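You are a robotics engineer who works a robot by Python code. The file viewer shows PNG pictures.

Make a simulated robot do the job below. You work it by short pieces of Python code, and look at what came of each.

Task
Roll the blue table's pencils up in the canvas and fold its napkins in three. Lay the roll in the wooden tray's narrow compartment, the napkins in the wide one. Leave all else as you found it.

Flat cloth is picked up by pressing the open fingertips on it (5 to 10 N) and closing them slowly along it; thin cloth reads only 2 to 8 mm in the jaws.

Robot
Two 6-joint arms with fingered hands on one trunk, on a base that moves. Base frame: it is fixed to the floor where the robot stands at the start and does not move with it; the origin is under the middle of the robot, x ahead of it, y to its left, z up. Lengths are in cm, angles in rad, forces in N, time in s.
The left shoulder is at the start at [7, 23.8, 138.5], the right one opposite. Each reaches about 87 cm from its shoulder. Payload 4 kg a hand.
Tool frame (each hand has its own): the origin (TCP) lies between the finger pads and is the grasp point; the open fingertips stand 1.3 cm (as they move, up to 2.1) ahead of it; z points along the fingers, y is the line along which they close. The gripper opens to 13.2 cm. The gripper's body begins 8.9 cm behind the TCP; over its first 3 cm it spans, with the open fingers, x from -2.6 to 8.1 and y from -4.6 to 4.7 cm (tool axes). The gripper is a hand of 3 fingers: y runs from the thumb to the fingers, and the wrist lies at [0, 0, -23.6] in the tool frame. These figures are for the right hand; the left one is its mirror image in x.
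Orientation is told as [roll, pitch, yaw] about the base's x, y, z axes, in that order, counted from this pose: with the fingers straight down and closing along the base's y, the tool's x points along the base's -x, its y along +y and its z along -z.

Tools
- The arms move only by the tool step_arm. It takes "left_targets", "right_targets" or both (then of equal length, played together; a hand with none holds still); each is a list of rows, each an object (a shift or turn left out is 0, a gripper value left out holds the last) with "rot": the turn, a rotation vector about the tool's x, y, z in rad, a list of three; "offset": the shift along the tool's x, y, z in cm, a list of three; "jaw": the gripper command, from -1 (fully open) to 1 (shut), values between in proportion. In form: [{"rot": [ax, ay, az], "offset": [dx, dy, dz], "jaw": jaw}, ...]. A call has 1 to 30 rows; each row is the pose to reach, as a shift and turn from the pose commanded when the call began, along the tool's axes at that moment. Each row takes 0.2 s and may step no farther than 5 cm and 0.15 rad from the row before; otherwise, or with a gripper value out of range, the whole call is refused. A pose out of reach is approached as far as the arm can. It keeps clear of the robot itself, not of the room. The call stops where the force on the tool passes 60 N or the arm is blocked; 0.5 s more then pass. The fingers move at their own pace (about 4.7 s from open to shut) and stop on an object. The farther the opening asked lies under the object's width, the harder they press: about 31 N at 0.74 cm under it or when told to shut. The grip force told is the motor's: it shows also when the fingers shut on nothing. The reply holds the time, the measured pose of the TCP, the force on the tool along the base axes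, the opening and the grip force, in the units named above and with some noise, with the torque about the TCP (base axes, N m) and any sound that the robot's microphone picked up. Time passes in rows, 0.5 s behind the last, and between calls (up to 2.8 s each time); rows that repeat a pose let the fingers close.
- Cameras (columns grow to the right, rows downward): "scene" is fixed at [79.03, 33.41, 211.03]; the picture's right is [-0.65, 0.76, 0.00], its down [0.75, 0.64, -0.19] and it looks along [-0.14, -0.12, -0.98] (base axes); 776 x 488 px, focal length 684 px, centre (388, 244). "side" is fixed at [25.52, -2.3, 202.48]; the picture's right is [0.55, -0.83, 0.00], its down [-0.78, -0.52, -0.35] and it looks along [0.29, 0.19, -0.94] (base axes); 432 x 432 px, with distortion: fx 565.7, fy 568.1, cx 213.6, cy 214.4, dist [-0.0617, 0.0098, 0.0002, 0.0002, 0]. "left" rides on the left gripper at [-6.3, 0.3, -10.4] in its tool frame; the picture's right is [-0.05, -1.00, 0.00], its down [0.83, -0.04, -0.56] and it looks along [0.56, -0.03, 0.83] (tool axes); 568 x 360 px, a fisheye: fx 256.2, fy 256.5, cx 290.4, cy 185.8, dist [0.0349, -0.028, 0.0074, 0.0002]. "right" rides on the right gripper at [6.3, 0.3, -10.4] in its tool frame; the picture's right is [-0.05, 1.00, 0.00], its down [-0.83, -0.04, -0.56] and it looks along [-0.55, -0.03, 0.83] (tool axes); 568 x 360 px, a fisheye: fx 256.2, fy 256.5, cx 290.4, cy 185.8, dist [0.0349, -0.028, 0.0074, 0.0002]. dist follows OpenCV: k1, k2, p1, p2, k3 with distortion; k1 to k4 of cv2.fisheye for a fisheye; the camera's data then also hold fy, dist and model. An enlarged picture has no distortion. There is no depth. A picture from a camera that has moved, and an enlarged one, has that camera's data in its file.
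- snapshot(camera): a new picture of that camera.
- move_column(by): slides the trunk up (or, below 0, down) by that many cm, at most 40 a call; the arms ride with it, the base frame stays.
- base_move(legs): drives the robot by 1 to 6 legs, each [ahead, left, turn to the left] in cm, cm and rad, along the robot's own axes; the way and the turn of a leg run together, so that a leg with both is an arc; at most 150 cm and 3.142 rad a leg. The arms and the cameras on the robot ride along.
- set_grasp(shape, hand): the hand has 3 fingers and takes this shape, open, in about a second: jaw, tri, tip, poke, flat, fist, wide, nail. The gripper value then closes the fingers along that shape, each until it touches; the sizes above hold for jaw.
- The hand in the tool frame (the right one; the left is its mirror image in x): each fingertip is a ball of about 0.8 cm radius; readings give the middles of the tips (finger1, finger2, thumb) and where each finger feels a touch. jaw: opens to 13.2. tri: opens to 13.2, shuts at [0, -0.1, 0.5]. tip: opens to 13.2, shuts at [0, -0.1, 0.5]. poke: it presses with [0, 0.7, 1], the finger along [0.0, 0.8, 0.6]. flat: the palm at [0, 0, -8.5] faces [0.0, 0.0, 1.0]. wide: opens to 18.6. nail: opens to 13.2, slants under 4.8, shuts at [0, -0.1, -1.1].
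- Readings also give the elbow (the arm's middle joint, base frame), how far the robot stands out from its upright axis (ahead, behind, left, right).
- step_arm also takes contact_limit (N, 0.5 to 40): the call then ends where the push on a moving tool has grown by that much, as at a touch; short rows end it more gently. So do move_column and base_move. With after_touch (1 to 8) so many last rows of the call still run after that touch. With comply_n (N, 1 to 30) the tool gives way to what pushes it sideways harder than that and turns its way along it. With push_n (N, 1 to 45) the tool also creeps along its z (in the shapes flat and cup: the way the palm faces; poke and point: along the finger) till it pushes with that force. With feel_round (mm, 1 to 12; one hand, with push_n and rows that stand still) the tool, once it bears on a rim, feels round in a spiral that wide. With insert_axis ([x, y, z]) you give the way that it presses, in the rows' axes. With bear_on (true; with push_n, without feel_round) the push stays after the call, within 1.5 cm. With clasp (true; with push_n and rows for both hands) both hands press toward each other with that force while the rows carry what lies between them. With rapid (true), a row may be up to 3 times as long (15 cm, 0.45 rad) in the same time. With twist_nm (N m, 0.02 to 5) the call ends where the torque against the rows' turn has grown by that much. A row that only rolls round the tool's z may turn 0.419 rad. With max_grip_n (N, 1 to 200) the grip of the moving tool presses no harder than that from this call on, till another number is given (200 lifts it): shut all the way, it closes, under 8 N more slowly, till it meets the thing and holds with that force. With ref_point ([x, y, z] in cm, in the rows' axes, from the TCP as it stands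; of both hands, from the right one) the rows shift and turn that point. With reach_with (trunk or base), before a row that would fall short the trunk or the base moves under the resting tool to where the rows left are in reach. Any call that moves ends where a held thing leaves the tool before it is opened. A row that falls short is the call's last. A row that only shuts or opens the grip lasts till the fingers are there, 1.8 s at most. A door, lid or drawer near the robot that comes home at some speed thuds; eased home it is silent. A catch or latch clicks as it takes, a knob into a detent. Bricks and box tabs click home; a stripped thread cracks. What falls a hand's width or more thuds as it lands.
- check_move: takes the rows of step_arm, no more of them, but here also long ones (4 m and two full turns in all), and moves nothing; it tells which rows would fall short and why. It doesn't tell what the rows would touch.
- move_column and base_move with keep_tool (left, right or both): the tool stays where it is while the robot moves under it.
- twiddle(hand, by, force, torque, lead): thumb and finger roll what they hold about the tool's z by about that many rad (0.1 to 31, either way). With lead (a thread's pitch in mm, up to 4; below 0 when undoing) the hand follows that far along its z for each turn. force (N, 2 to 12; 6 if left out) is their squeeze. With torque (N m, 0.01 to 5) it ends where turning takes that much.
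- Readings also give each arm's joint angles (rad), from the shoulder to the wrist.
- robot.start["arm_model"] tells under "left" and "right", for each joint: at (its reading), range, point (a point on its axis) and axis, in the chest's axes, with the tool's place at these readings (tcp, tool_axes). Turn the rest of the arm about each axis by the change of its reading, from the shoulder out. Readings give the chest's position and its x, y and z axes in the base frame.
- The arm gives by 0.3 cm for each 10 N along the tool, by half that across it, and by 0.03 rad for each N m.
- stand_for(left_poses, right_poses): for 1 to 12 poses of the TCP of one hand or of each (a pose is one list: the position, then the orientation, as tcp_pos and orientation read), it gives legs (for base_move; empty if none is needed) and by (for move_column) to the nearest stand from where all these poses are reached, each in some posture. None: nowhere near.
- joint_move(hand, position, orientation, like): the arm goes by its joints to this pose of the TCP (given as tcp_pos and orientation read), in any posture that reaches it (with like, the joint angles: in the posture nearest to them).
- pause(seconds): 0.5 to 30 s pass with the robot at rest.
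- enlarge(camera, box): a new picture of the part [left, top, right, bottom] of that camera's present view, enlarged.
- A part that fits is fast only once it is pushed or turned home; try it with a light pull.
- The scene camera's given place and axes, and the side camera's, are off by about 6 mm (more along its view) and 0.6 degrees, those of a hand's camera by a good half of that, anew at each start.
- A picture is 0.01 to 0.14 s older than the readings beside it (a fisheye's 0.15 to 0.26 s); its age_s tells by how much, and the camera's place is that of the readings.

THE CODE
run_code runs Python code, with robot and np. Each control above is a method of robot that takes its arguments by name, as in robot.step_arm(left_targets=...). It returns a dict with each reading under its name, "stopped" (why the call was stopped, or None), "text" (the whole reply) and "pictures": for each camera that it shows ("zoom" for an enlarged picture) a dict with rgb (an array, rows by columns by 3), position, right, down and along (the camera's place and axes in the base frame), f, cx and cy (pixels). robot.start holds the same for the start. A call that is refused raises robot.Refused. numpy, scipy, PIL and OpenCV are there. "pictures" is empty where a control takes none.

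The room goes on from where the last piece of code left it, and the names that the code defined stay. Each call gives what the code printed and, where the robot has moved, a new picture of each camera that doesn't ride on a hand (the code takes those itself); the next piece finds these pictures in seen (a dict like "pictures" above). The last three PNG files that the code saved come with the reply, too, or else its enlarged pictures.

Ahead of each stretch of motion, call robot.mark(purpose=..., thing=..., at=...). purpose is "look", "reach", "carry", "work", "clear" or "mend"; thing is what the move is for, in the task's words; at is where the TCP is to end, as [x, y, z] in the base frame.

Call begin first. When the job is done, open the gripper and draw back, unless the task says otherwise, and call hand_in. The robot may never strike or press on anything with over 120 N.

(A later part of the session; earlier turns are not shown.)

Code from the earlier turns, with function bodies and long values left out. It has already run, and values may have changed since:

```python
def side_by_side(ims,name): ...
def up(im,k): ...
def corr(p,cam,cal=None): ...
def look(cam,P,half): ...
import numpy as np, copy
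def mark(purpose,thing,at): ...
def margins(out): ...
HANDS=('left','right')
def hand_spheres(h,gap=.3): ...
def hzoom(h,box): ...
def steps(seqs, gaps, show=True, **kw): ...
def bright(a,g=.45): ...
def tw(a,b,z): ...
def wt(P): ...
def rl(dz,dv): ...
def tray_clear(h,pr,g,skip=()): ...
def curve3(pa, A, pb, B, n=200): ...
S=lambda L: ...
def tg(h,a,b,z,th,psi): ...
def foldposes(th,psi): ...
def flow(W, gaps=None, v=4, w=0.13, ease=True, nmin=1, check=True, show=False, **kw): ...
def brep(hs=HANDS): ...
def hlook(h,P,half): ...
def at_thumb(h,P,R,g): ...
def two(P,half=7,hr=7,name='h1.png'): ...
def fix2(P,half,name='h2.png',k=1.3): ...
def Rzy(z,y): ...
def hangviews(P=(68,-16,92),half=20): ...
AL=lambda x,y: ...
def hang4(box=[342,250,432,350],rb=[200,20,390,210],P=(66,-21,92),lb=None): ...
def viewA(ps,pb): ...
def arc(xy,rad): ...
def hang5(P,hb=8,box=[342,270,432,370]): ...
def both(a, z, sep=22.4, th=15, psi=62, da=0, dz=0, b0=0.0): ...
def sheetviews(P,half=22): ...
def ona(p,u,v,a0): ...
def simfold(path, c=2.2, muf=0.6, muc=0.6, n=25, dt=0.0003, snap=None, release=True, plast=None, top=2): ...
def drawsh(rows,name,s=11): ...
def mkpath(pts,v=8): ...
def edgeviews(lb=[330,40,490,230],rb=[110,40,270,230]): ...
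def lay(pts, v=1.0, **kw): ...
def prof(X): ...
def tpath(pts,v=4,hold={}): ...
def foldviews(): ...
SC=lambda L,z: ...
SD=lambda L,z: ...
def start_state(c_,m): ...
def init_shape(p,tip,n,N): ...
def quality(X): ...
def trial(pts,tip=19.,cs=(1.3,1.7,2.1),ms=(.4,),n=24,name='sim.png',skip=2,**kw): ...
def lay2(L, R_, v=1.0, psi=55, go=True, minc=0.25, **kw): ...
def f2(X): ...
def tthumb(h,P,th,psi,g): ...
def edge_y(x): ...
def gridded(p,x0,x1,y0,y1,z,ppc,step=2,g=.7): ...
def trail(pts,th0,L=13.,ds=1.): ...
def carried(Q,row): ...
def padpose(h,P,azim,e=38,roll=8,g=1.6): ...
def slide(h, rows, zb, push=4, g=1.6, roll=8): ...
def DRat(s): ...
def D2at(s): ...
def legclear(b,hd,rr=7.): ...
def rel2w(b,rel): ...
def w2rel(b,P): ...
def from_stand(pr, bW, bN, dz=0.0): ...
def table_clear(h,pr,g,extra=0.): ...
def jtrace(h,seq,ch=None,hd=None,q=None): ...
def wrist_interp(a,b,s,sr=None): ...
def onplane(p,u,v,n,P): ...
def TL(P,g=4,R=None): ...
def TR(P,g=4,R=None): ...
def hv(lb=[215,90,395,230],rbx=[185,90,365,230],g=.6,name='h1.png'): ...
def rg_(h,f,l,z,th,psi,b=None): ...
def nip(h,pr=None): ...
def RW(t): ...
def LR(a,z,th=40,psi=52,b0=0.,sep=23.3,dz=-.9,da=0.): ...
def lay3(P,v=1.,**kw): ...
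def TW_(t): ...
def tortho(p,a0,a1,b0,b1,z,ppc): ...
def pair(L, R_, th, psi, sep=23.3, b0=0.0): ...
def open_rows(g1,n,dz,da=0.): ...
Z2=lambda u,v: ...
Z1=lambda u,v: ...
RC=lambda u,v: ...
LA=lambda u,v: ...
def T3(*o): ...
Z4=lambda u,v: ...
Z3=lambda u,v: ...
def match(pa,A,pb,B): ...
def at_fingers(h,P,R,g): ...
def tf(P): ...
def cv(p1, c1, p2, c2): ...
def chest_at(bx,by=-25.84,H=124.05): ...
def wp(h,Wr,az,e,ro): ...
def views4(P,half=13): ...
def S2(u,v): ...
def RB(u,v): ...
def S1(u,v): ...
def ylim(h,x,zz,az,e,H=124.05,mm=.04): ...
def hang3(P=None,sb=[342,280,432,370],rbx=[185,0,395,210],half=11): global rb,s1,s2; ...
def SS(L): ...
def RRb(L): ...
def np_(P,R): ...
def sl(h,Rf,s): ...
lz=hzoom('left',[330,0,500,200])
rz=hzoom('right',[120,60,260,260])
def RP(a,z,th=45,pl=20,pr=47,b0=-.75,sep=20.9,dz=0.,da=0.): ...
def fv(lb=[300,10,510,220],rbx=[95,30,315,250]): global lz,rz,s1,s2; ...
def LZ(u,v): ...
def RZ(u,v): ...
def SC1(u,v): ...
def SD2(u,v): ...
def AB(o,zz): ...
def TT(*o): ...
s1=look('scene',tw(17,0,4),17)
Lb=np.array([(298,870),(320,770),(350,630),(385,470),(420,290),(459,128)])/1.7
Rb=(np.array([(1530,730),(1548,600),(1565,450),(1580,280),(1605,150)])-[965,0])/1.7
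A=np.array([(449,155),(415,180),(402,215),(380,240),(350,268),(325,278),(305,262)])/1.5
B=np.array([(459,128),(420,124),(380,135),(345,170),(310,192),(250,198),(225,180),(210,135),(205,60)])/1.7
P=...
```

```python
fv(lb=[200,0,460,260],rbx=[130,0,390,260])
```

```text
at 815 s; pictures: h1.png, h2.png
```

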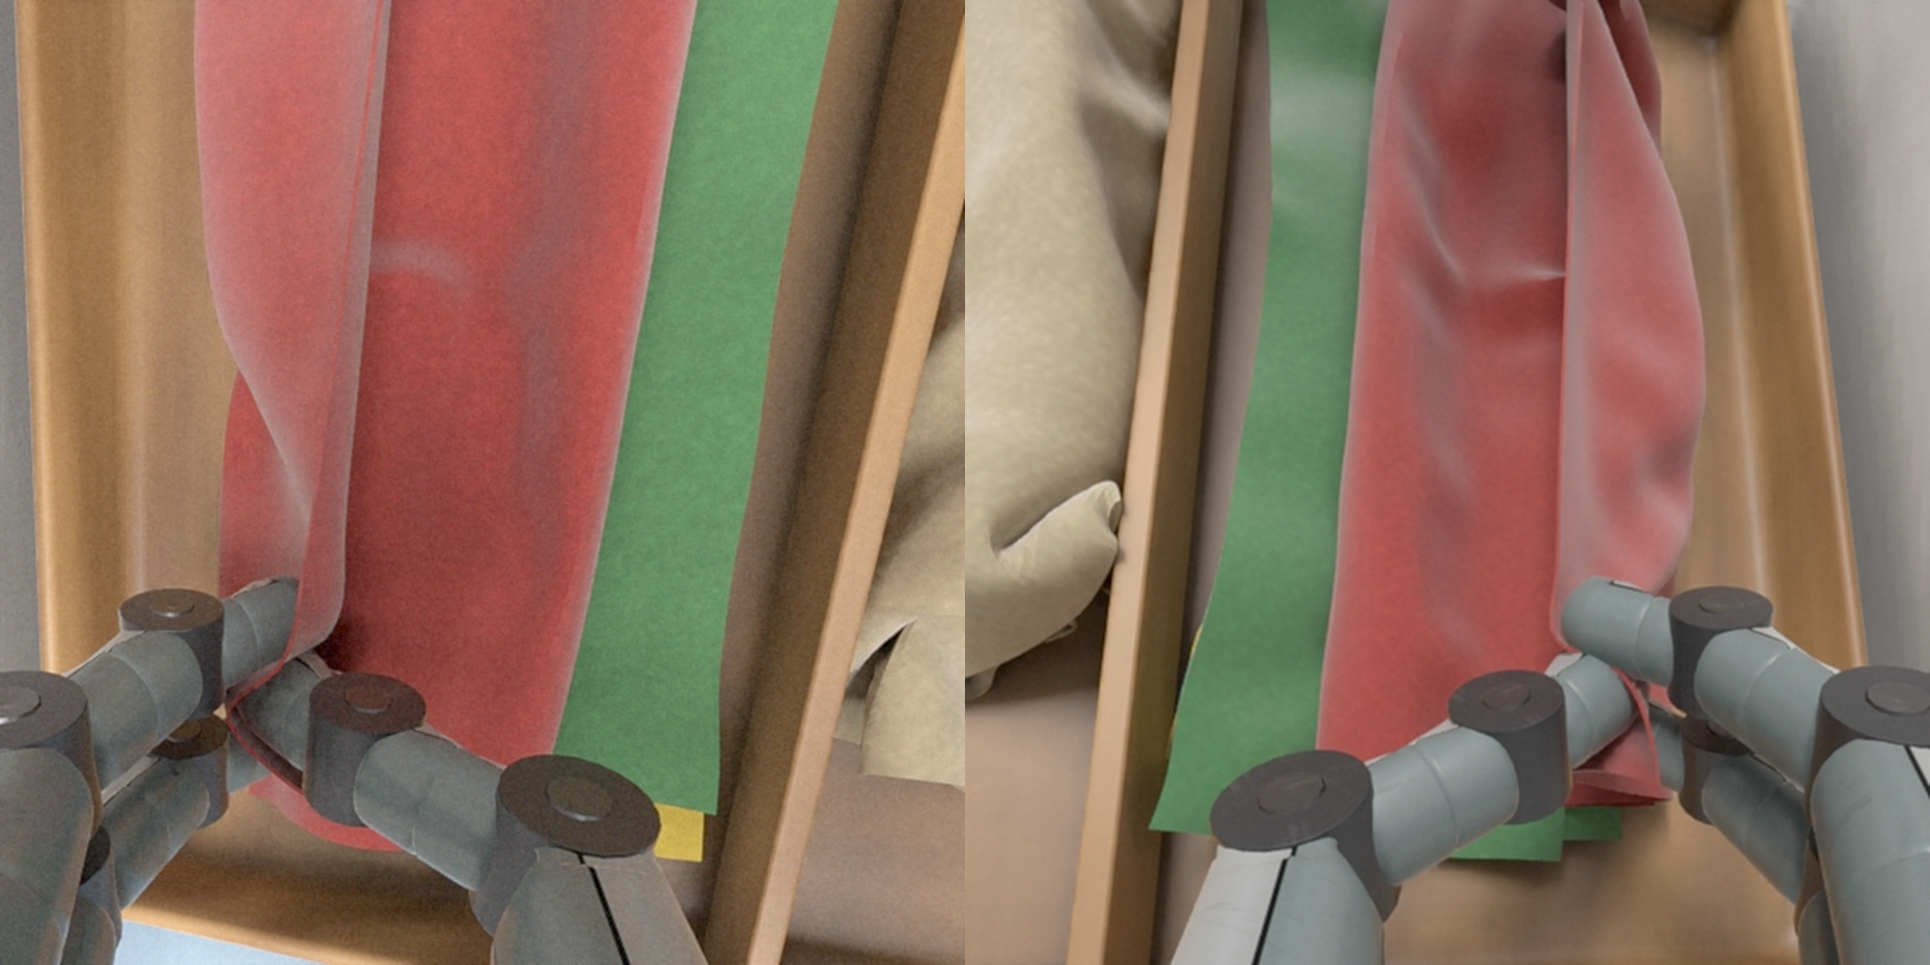

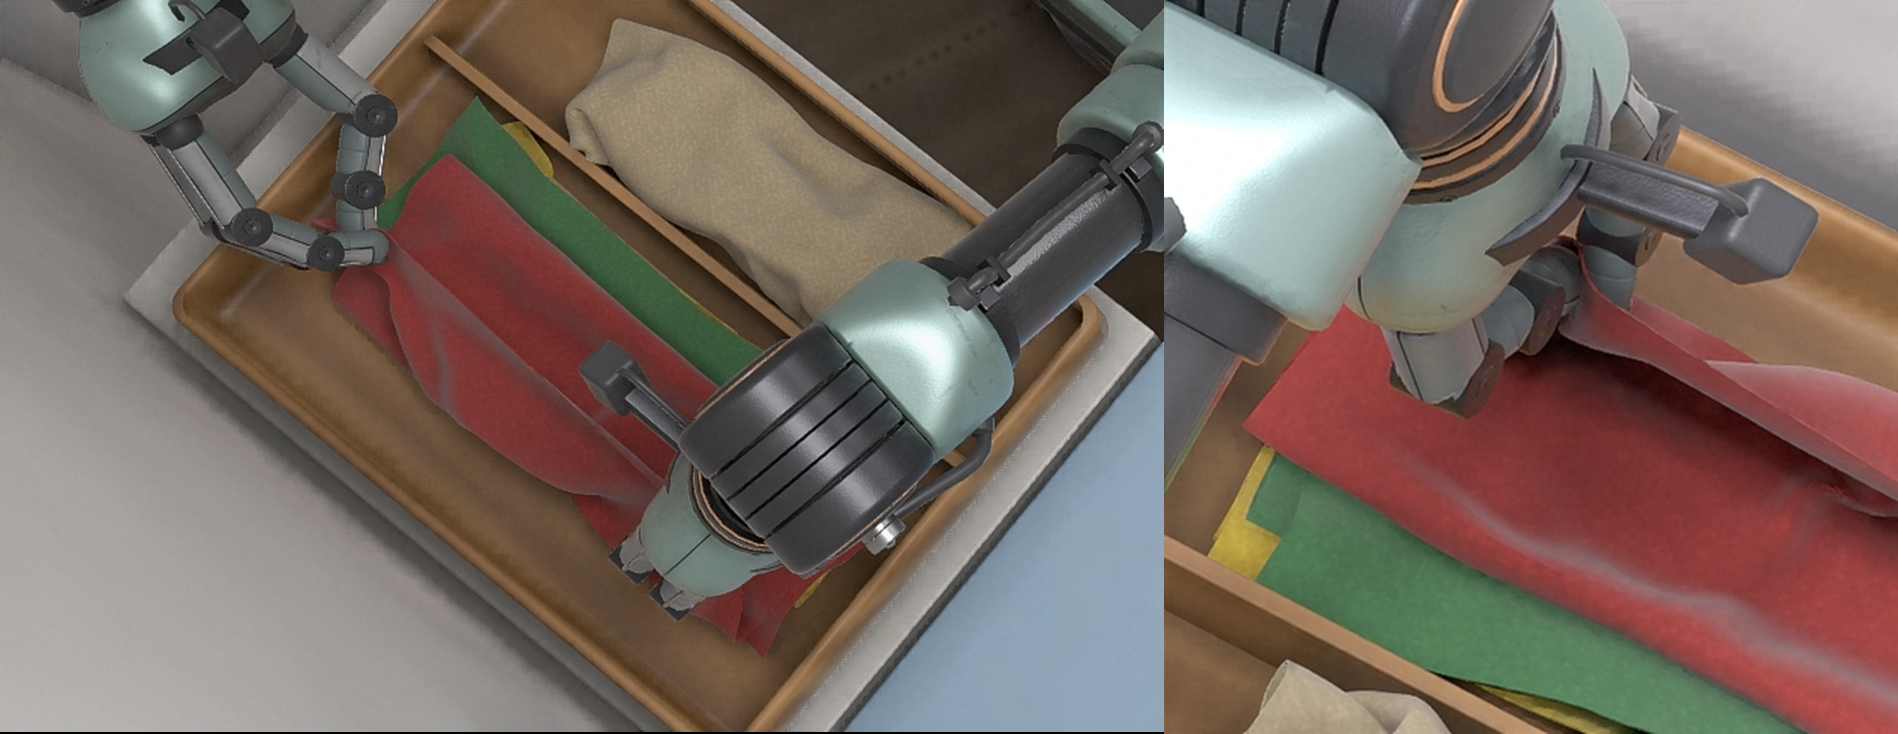

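```python
sA=look('scene',tw(20,-3,3),9); sB=corr(robot.enlarge(camera='side',box=[397,160,432,200])['pictures']['zoom'],'side')
side_by_side([up(bright(sA['rgb'],.6),1.5),up(bright(sB['rgb'],.55),1.7)],'h1.png')
lA=hzoom('left',[230,0,370,140]); rA=hzoom('right',[230,0,370,140]); side_by_side([up(bright(lA['rgb'],.6),1.7),up(bright(rA['rgb'],.6),1.7)],'h2.png')
A=np.array([(385,290),(400,340),(425,398),(470,432),(520,470),(570,492),(605,497)])/1.5
B=(np.array([(1655,590),(1685,540),(1695,480),(1705,380),(1695,290),(1672,190),(1640,120),(1610,40)])-[965,0])/1.7
print([wt(x[:3])[0].round(1).tolist()+[x[3]] for x in match(s1,A,rz,B)])
print([AB(SC1(*p),.8) for p in [(333,295),(370,335),(410,372),(575,497),(605,545),(700,615),(737,640),(765,655)]])
```

```text
[[18.4, -7.3, 9.6, 0.0], [20.2, -7.5, 4.6, 0.04], [21.6, -5.9, 1.8, 0.18], [21.5, -2.4, 3.7, 0.0], [21.5, 0.6, 3.8, 0.0], [20.7, 3.3, 4.3, 0.01], [19.9, 4.8, 4.5, 0.0]]
[[21.0, -13.2], [21.3, -10.5], [21.5, -7.8], [21.2, 2.4], [22.0, 5.0], [21.8, 10.7], [21.6, 12.8], [21.3, 14.3]]
at 815 s; pictures: h1.png, h2.png
```

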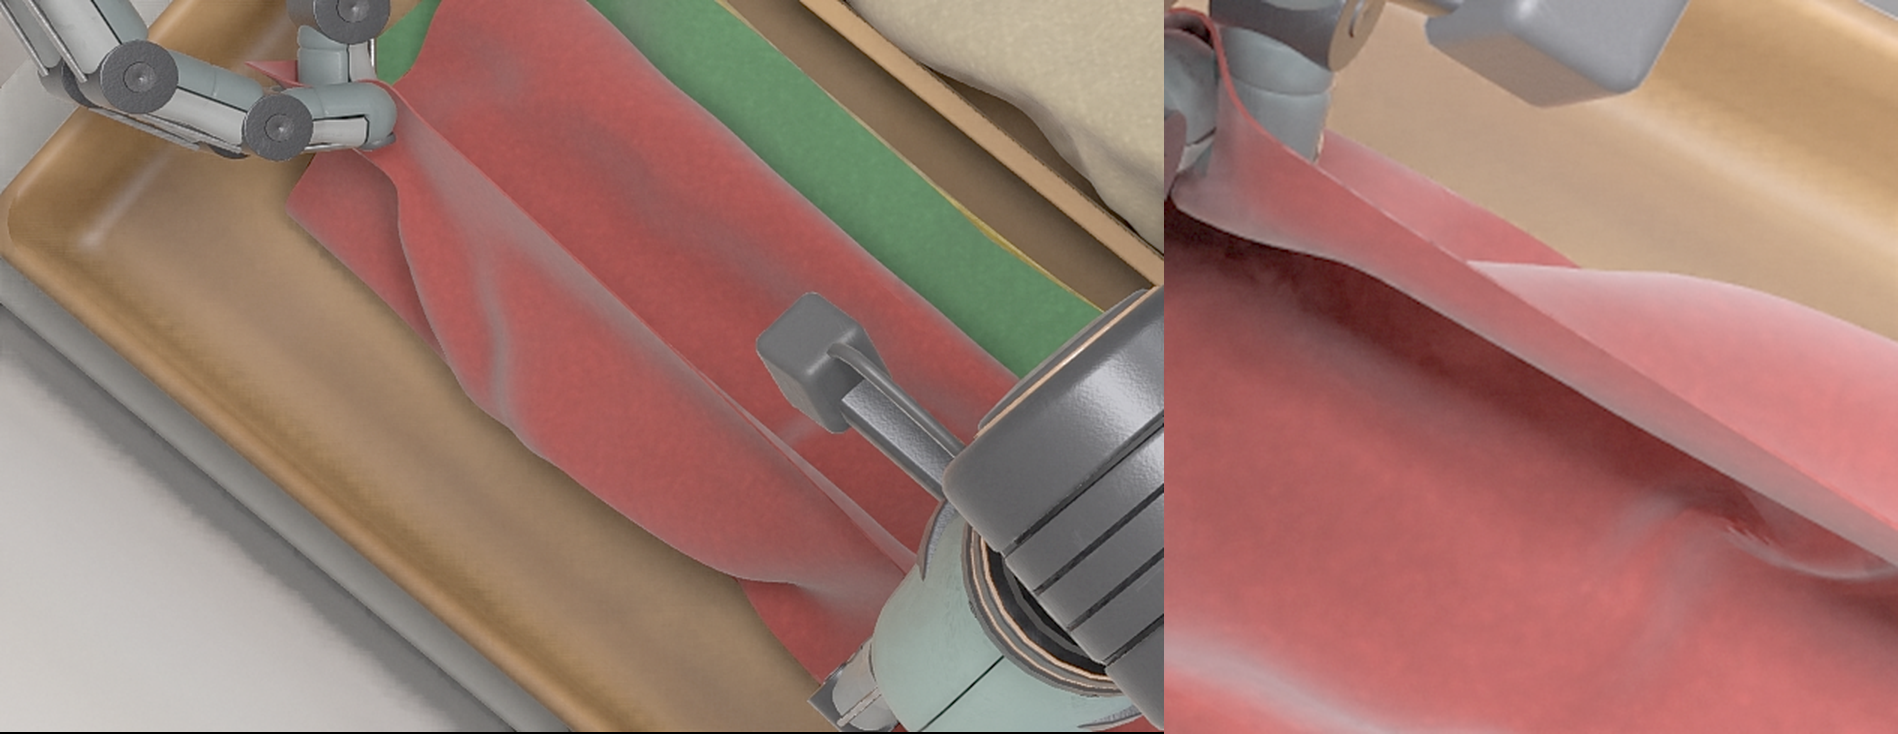

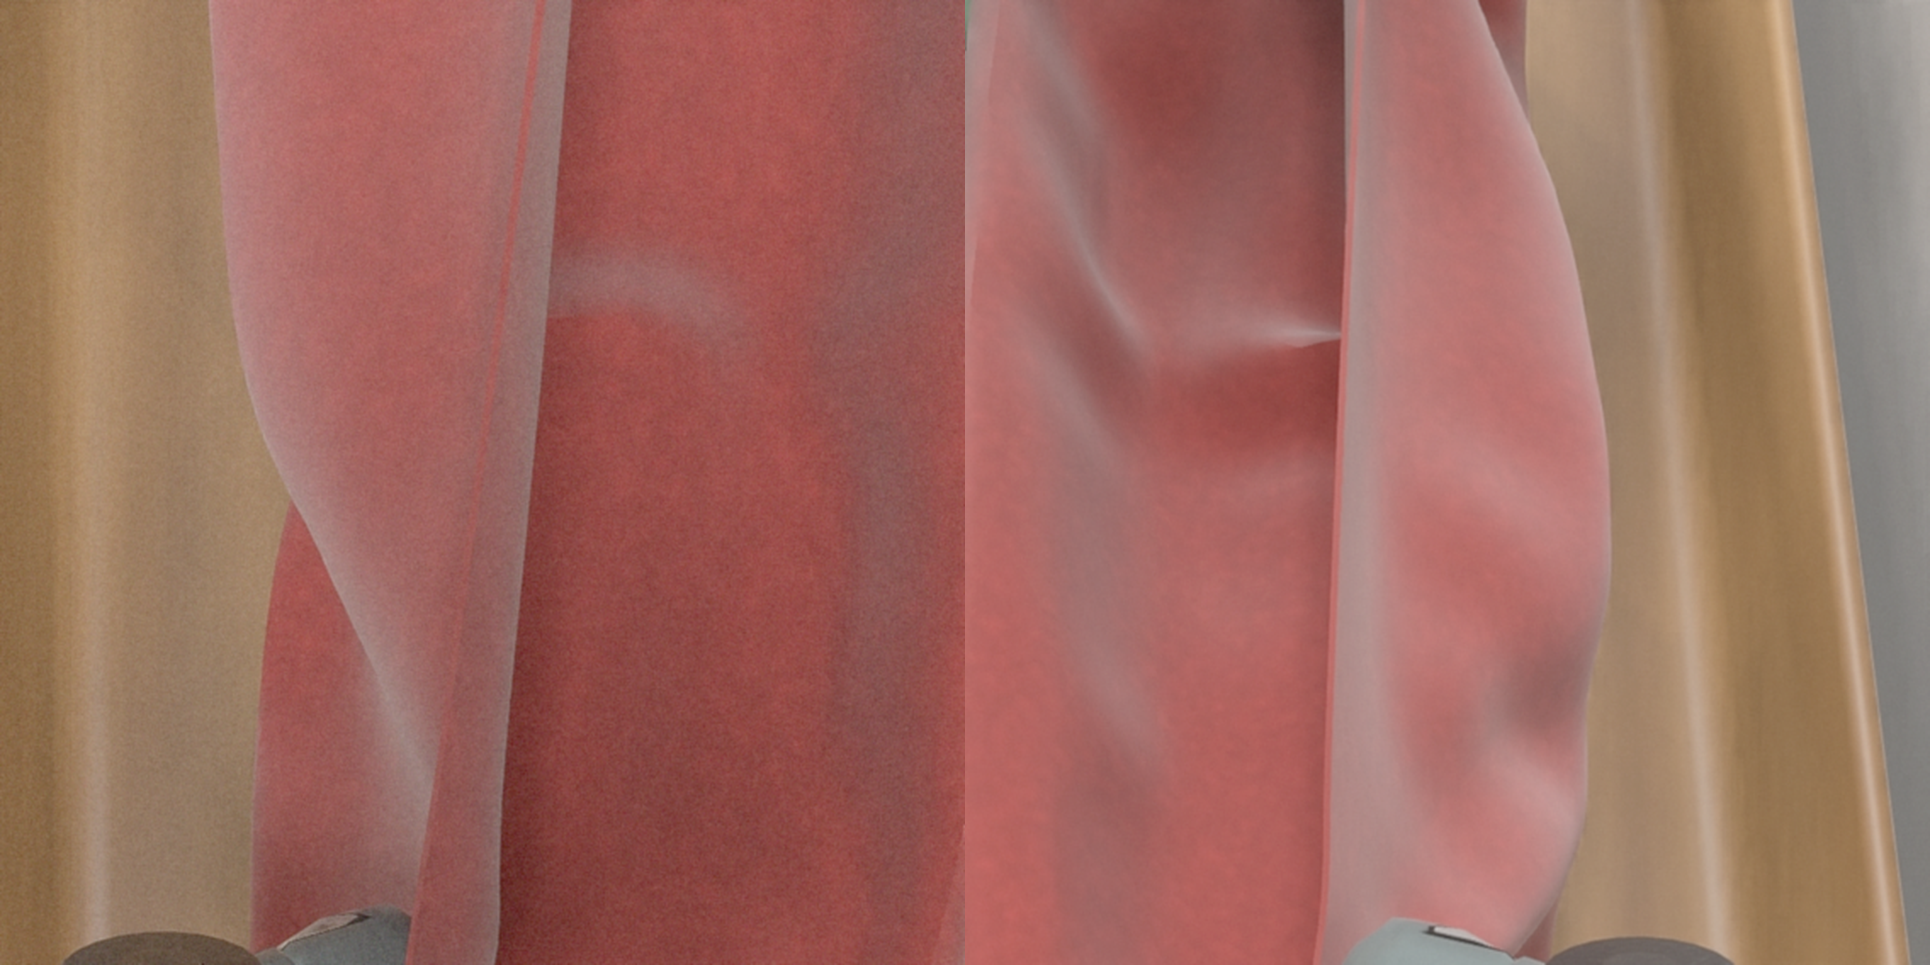

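```python
P=[RP(16.6,5.7,18,pl=20,pr=46,dz=.1,da=-.8),RP(15.4,5.3,17,pl=20,pr=46,dz=.1,da=-.8)]
mark('work','red napkin',tg('right',*P[-1][1])[0])
r=lay3(P,v=.55)
```

```text
clear {'left': (3.92, 'floor', 9), 'right': (3.08, 'rend', 11)} sep [20.9 20.9] {'left': (0.25, 5, 0.0), 'right': (0.08, 5, 0.0)}
6 rows {'left': (0.25, 5, 0.0), 'right': (0.08, 5, 0.0)}
left None tcp [90.71, -6.15, 86.19] gap 0.0 grip 31.1 tips [[91.1, -7.4, 86.2], [91.4, -5.2, 85.4], [91.0, -6.2, 86.3]] F [0.1, -2.0, 0.3]
right None tcp [91.08, -27.37, 86.19] gap 0.08 grip 31.0 tips [[91.1, -26.3, 86.9], [92.1, -27.9, 85.3], [91.2, -27.4, 86.3]] F [-0.7, 1.1, -0.7]
at 816 s; pictures: scene, side
```

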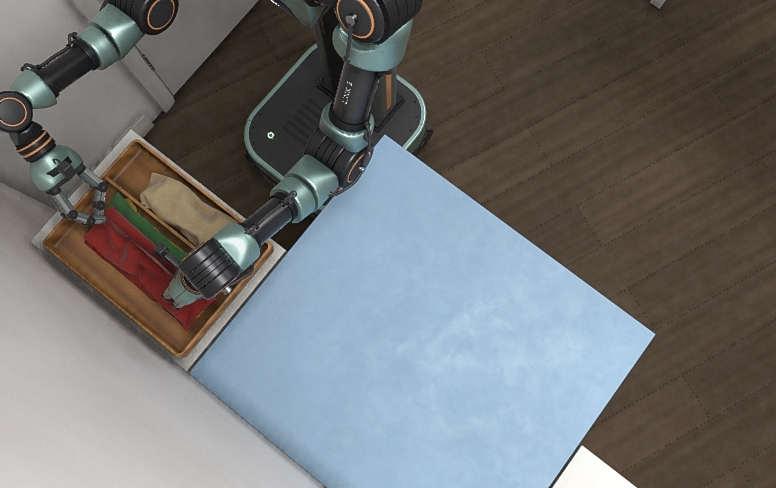

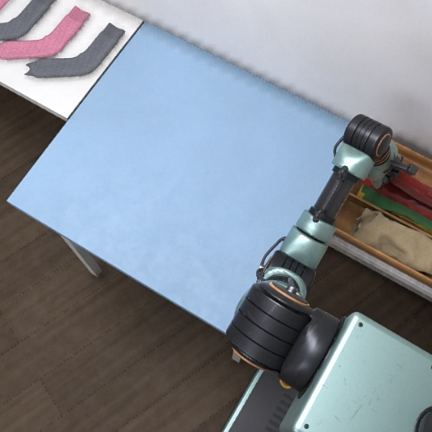

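```python
fv(lb=[150,0,410,260],rbx=[180,0,440,260])
```

```text
at 817 s; pictures: h1.png, h2.png
```

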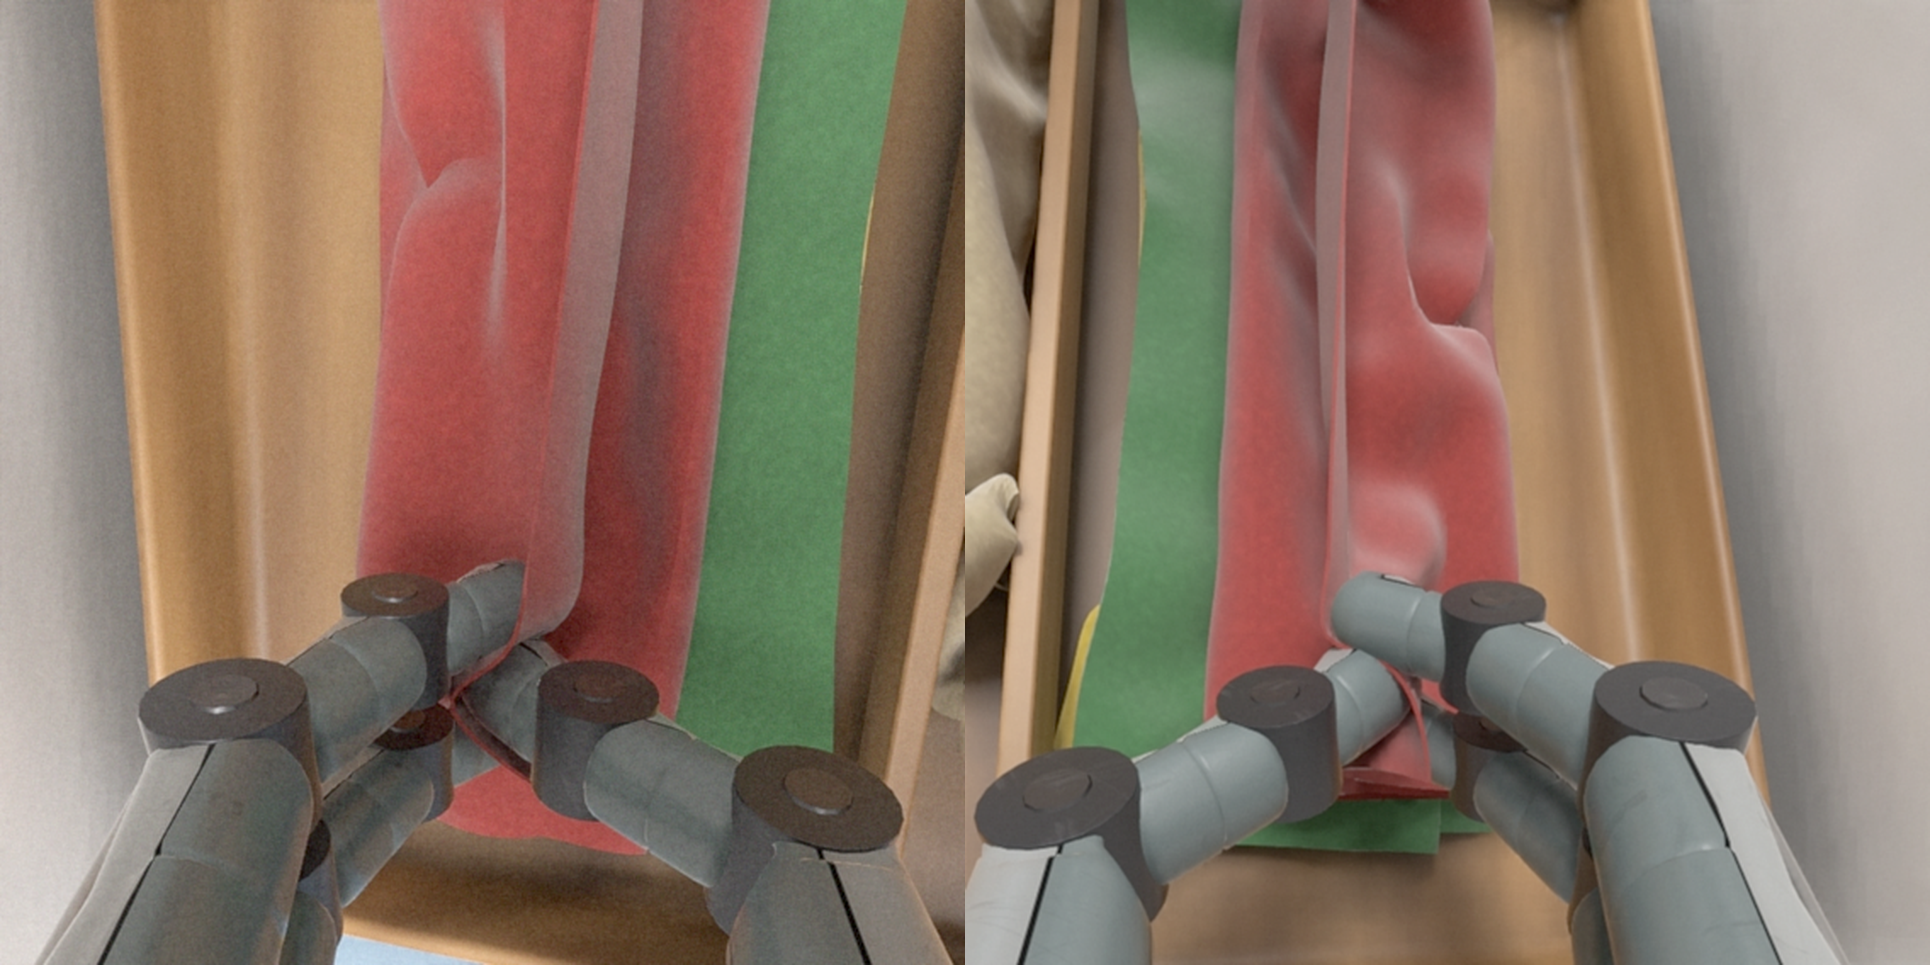

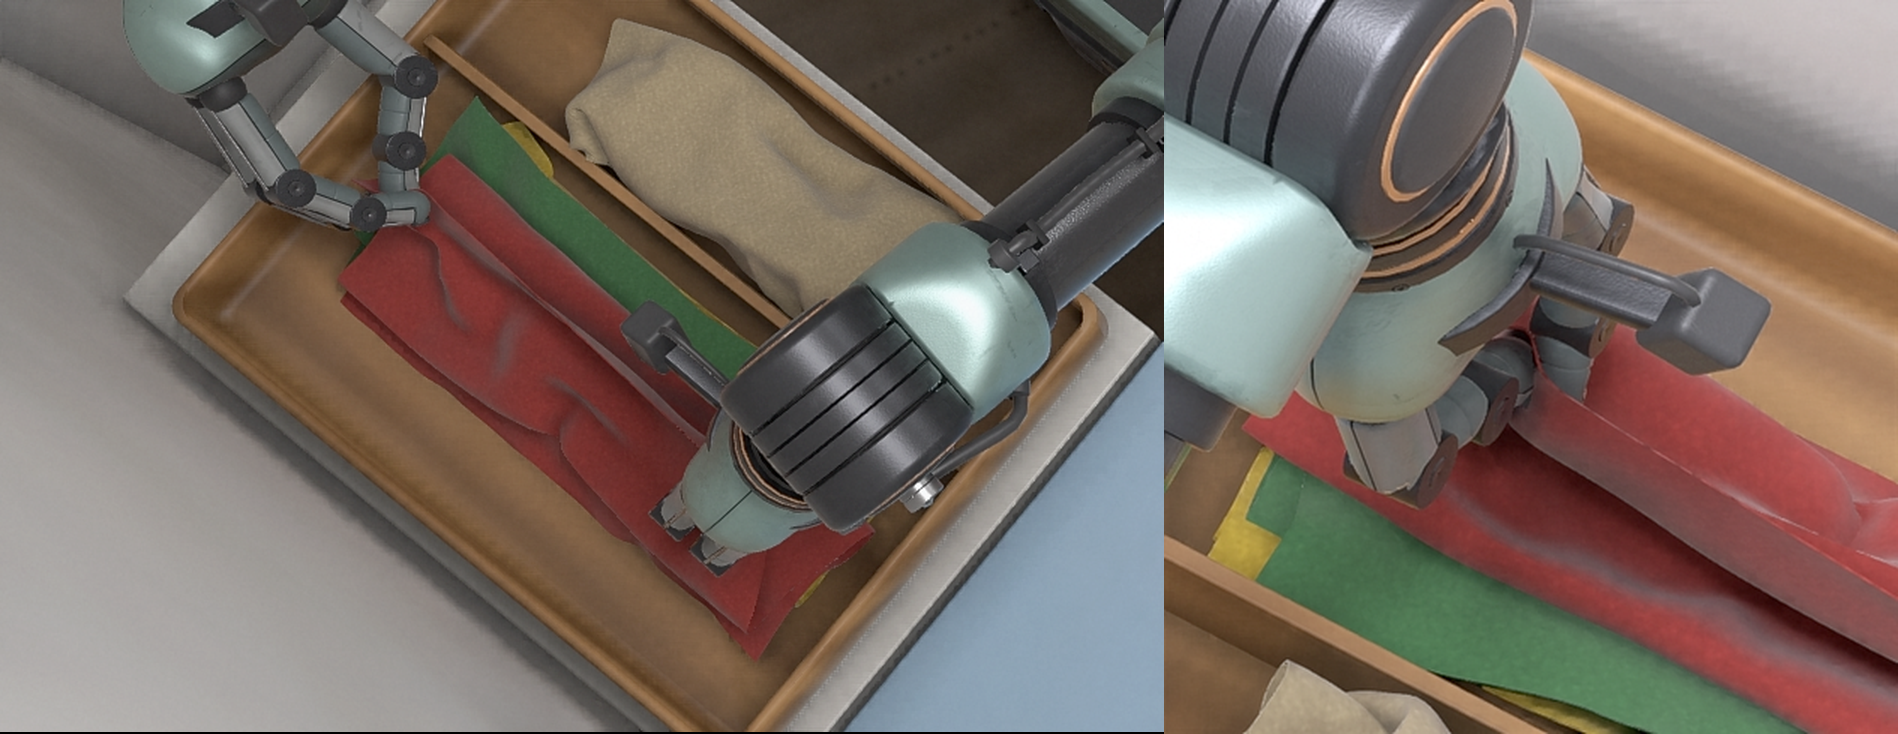

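```python
print('2nd fold',[AB(SC1(*p),1.2) for p in [(338,278),(400,338),(470,395),(545,430),(565,470),(640,545),(700,595),(748,628)]])
P=[RP(14.9,3.5,16,pl=20,pr=46,dz=.15,da=-.7)]
mark('work','red napkin',tg('right',*P[-1][1])[0])
r=lay3(P,v=.5)
```

```text
2nd fold [[20.2, -13.4], [20.5, -9.1], [20.5, -4.6], [19.6, -0.7], [20.5, 1.3], [21.0, 6.4], [21.0, 10.2], [20.8, 13.0]]
clear {'left': (2.11, 'floor', 9), 'right': (1.68, 'rend', 11)} sep [20.9] {'left': (0.24, 4, 0.01), 'right': (0.08, 4, 0.01)}
5 rows {'left': (0.24, 4, 0.01), 'right': (0.08, 4, 0.01)}
left None tcp [90.18, -6.12, 84.33] gap 0.0 grip 31.3 tips [[90.7, -7.5, 84.3], [90.9, -5.2, 83.5], [90.4, -6.1, 84.4]] F [-0.1, -2.1, -0.1]
right None tcp [90.57, -27.45, 84.4] gap 0.08 grip 31.1 tips [[90.6, -26.4, 85.1], [91.5, -28.0, 83.5], [90.7, -27.5, 84.5]] F [-1.0, 2.0, -0.5]
at 818 s; pictures: scene, side
```

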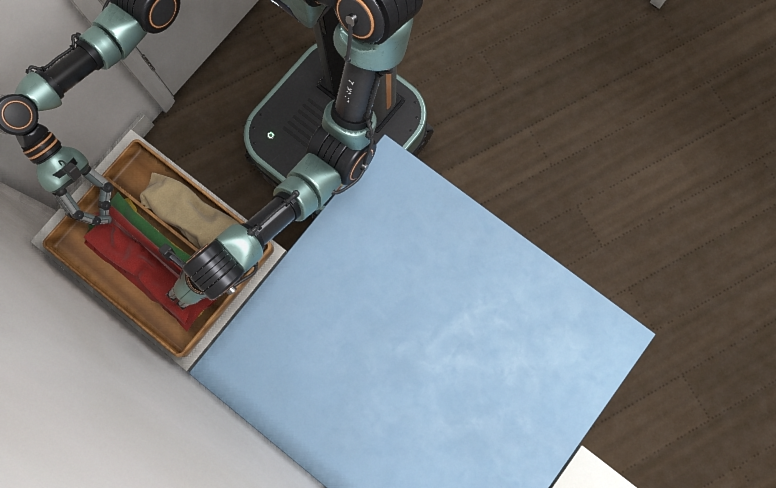

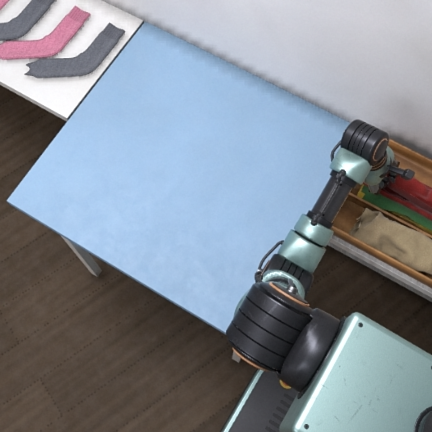

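```python
fv(lb=[150,0,410,260],rbx=[180,0,440,260])
```

```text
at 818 s; pictures: h1.png, h2.png
```

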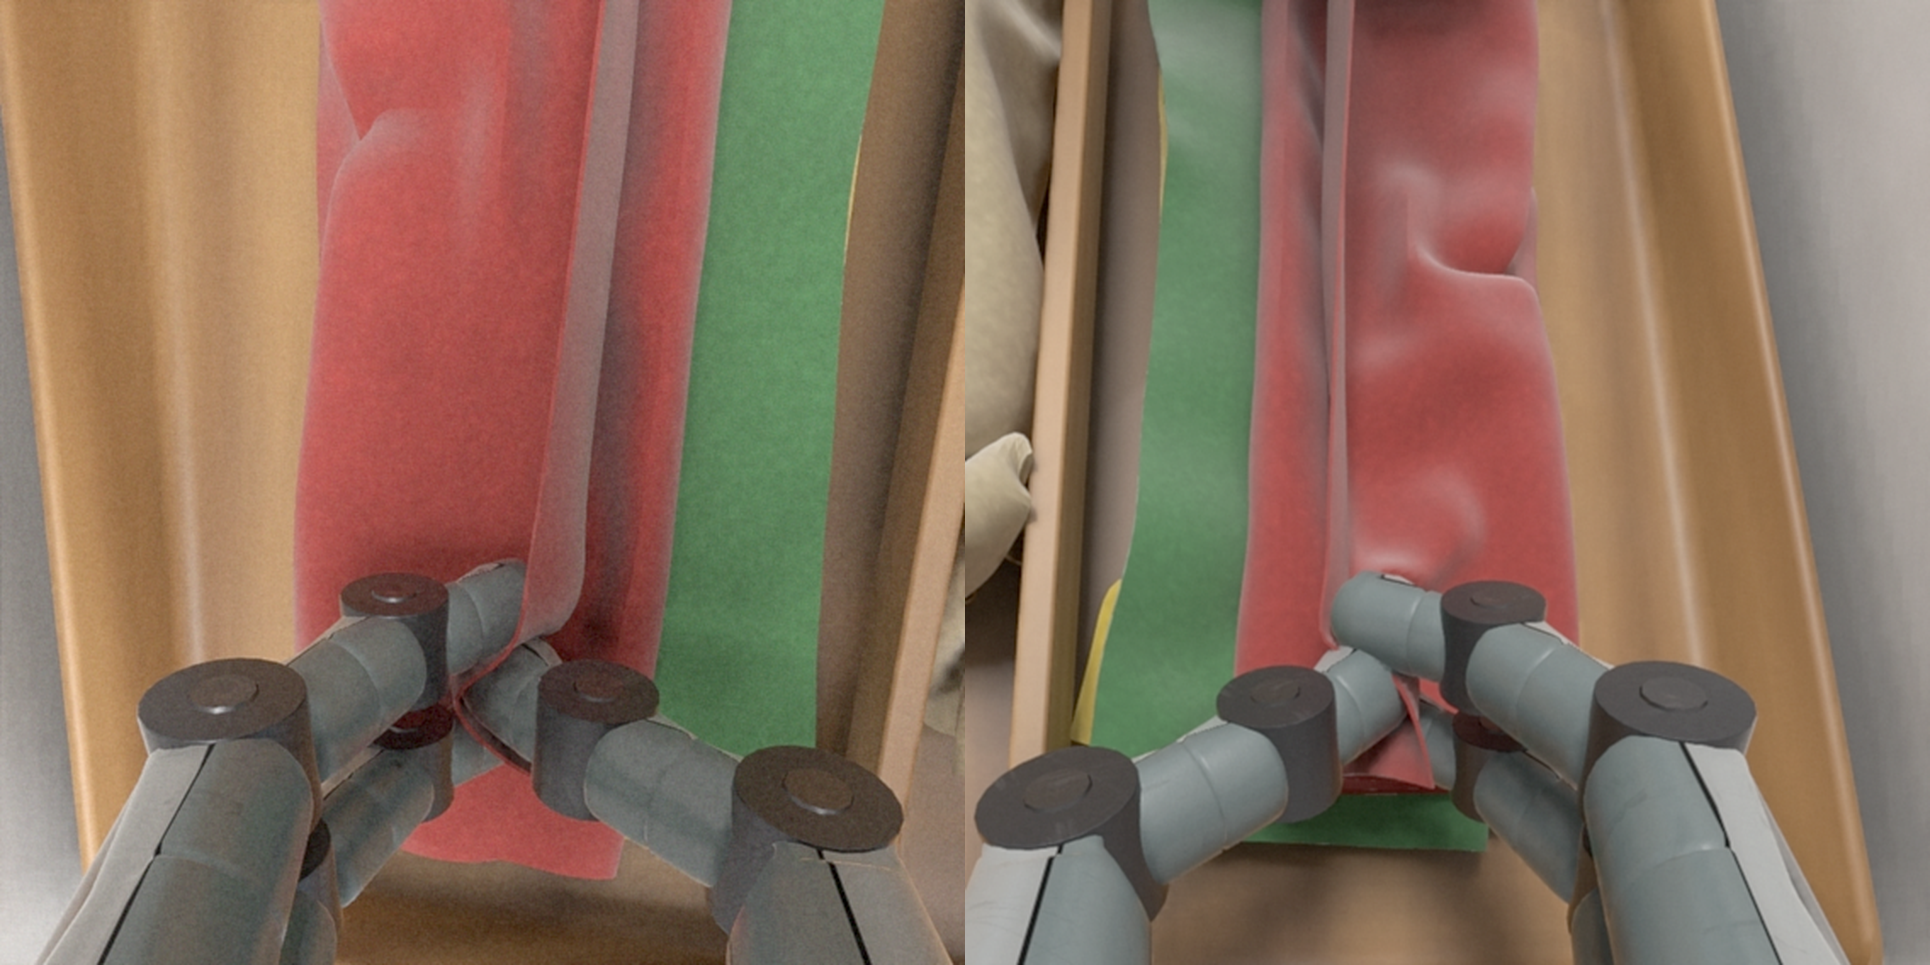

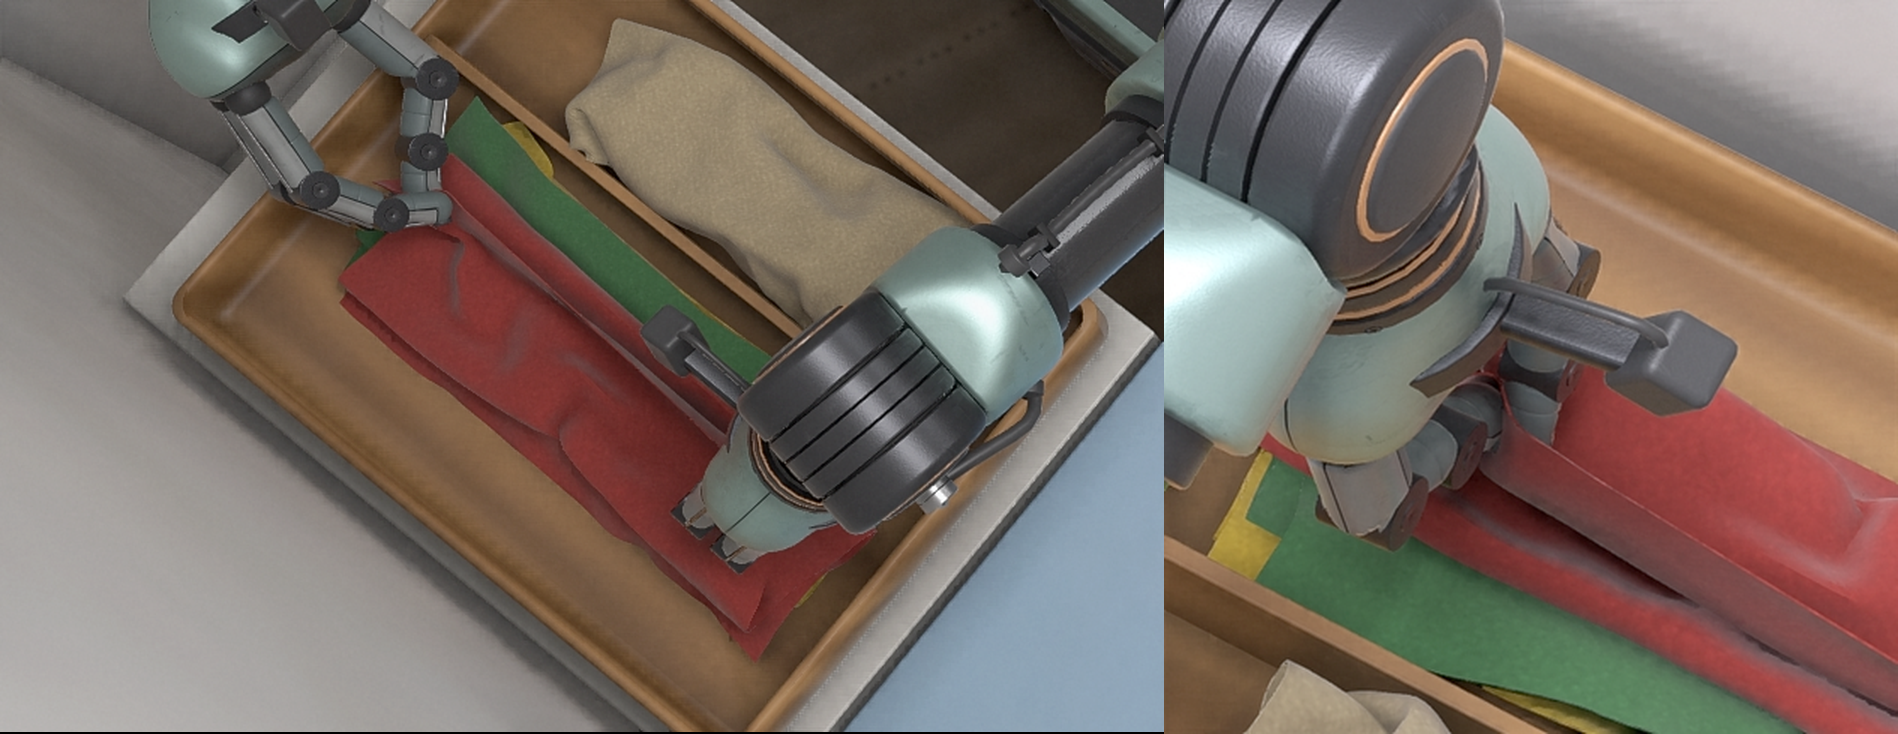

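```python
seq=open_rows(2.0,6,{'left':.7,'right':1.0},da=-.5)
gs=[.45,.9,1.35,1.8,2.0,2.0]
print({h:[tray_clear(h,x,g) for x,g in zip(seq[h],gs)] for h in HANDS}); print(margins(seq))
for h in HANDS:
    S=hand_spheres(h,2.0); p,R=seq[h][-1]; print(h,np.c_[wt(p+S[:12,:3]@R.T),S[:12,3]][8:].round(1).tolist())
```

```text
{'left': [(2.12, 'floor', 9), (2.03, 'div', 35), (1.73, 'div', 35), (1.36, 'div', 10), (1.1, 'div', 10), (1.1, 'div', 10)], 'right': [(1.59, 'div', 36), (1.44, 'div', 35), (1.26, 'div', 35), (1.01, 'div', 10), (0.91, 'div', 10), (0.91, 'div', 10)]}
{'left': (0.24, 4, 0.0, [0.3, 0.08, 0.0, 1.74, 0.43, -1.74, 0.1]), 'right': (0.07, 4, 0.0, [0.31, -0.09, 0.0, 1.55, 0.71, -1.59, -0.01])}
left [[11.8, 9.7, 3.2, 0.8], [11.8, 9.4, 2.4, 0.3], [10.2, 10.2, 4.4, 1.0], [7.9, 11.2, 6.6, 1.0]]
right [[11.1, -11.1, 3.6, 0.8], [11.0, -10.6, 3.1, 0.3], [9.7, -12.4, 4.5, 1.0], [7.5, -14.4, 6.0, 1.0]]
at 818 s; pictures: none, as the robot has not moved
```

```python
mark('clear','red napkin',seq['right'][-1][0])
r=steps(seq,{h:gs for h in HANDS})
```

```text
l [88.36, -6.18, 84.73] [0.295, -0.335, -1.621] F [0.0, -0.4, -0.1] gap 2.01 grip 0.1
r [88.76, -27.54, 85.04] [0.396, 0.759, -1.241] F [-0.8, 0.5, -0.6] gap 1.86 grip 0.1
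   left joints allow a turn about the tool's z of: [2.967, -2.793] | right joints allow a turn about the tool's z of: [2.967, -2.967]
  tips [[90.19, -7.39, 85.15], [90.27, -5.14, 84.32], [86.66, -6.38, 83.79]]
  tips [[90.3, -26.26, 86.03], [90.8, -27.95, 84.39], [86.95, -27.18, 84.15]]
at 819 s; pictures: scene, side
```

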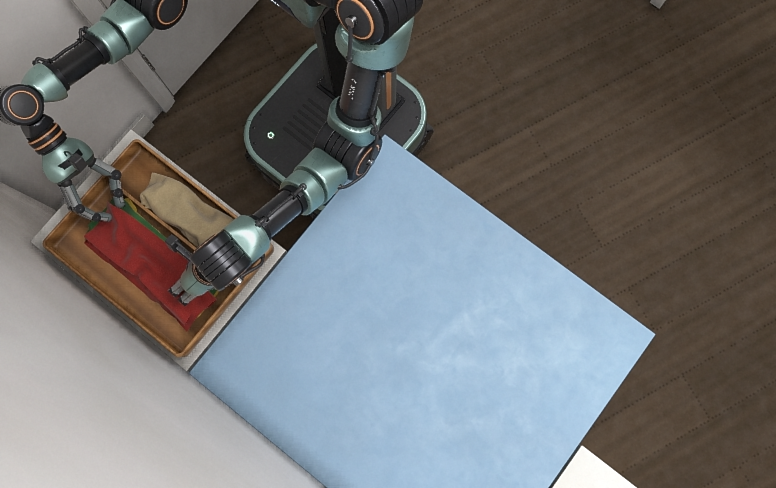

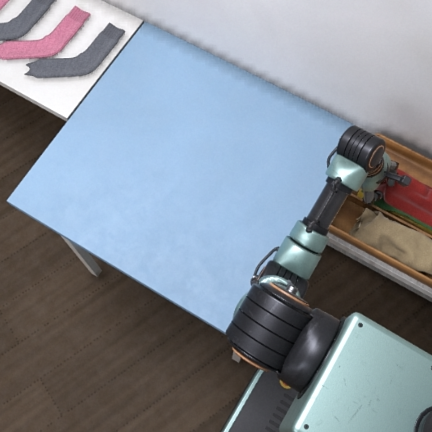

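```python
fv(lb=[160,30,420,290],rbx=[170,30,430,290])
```

```text
at 819 s; pictures: h1.png, h2.png
```

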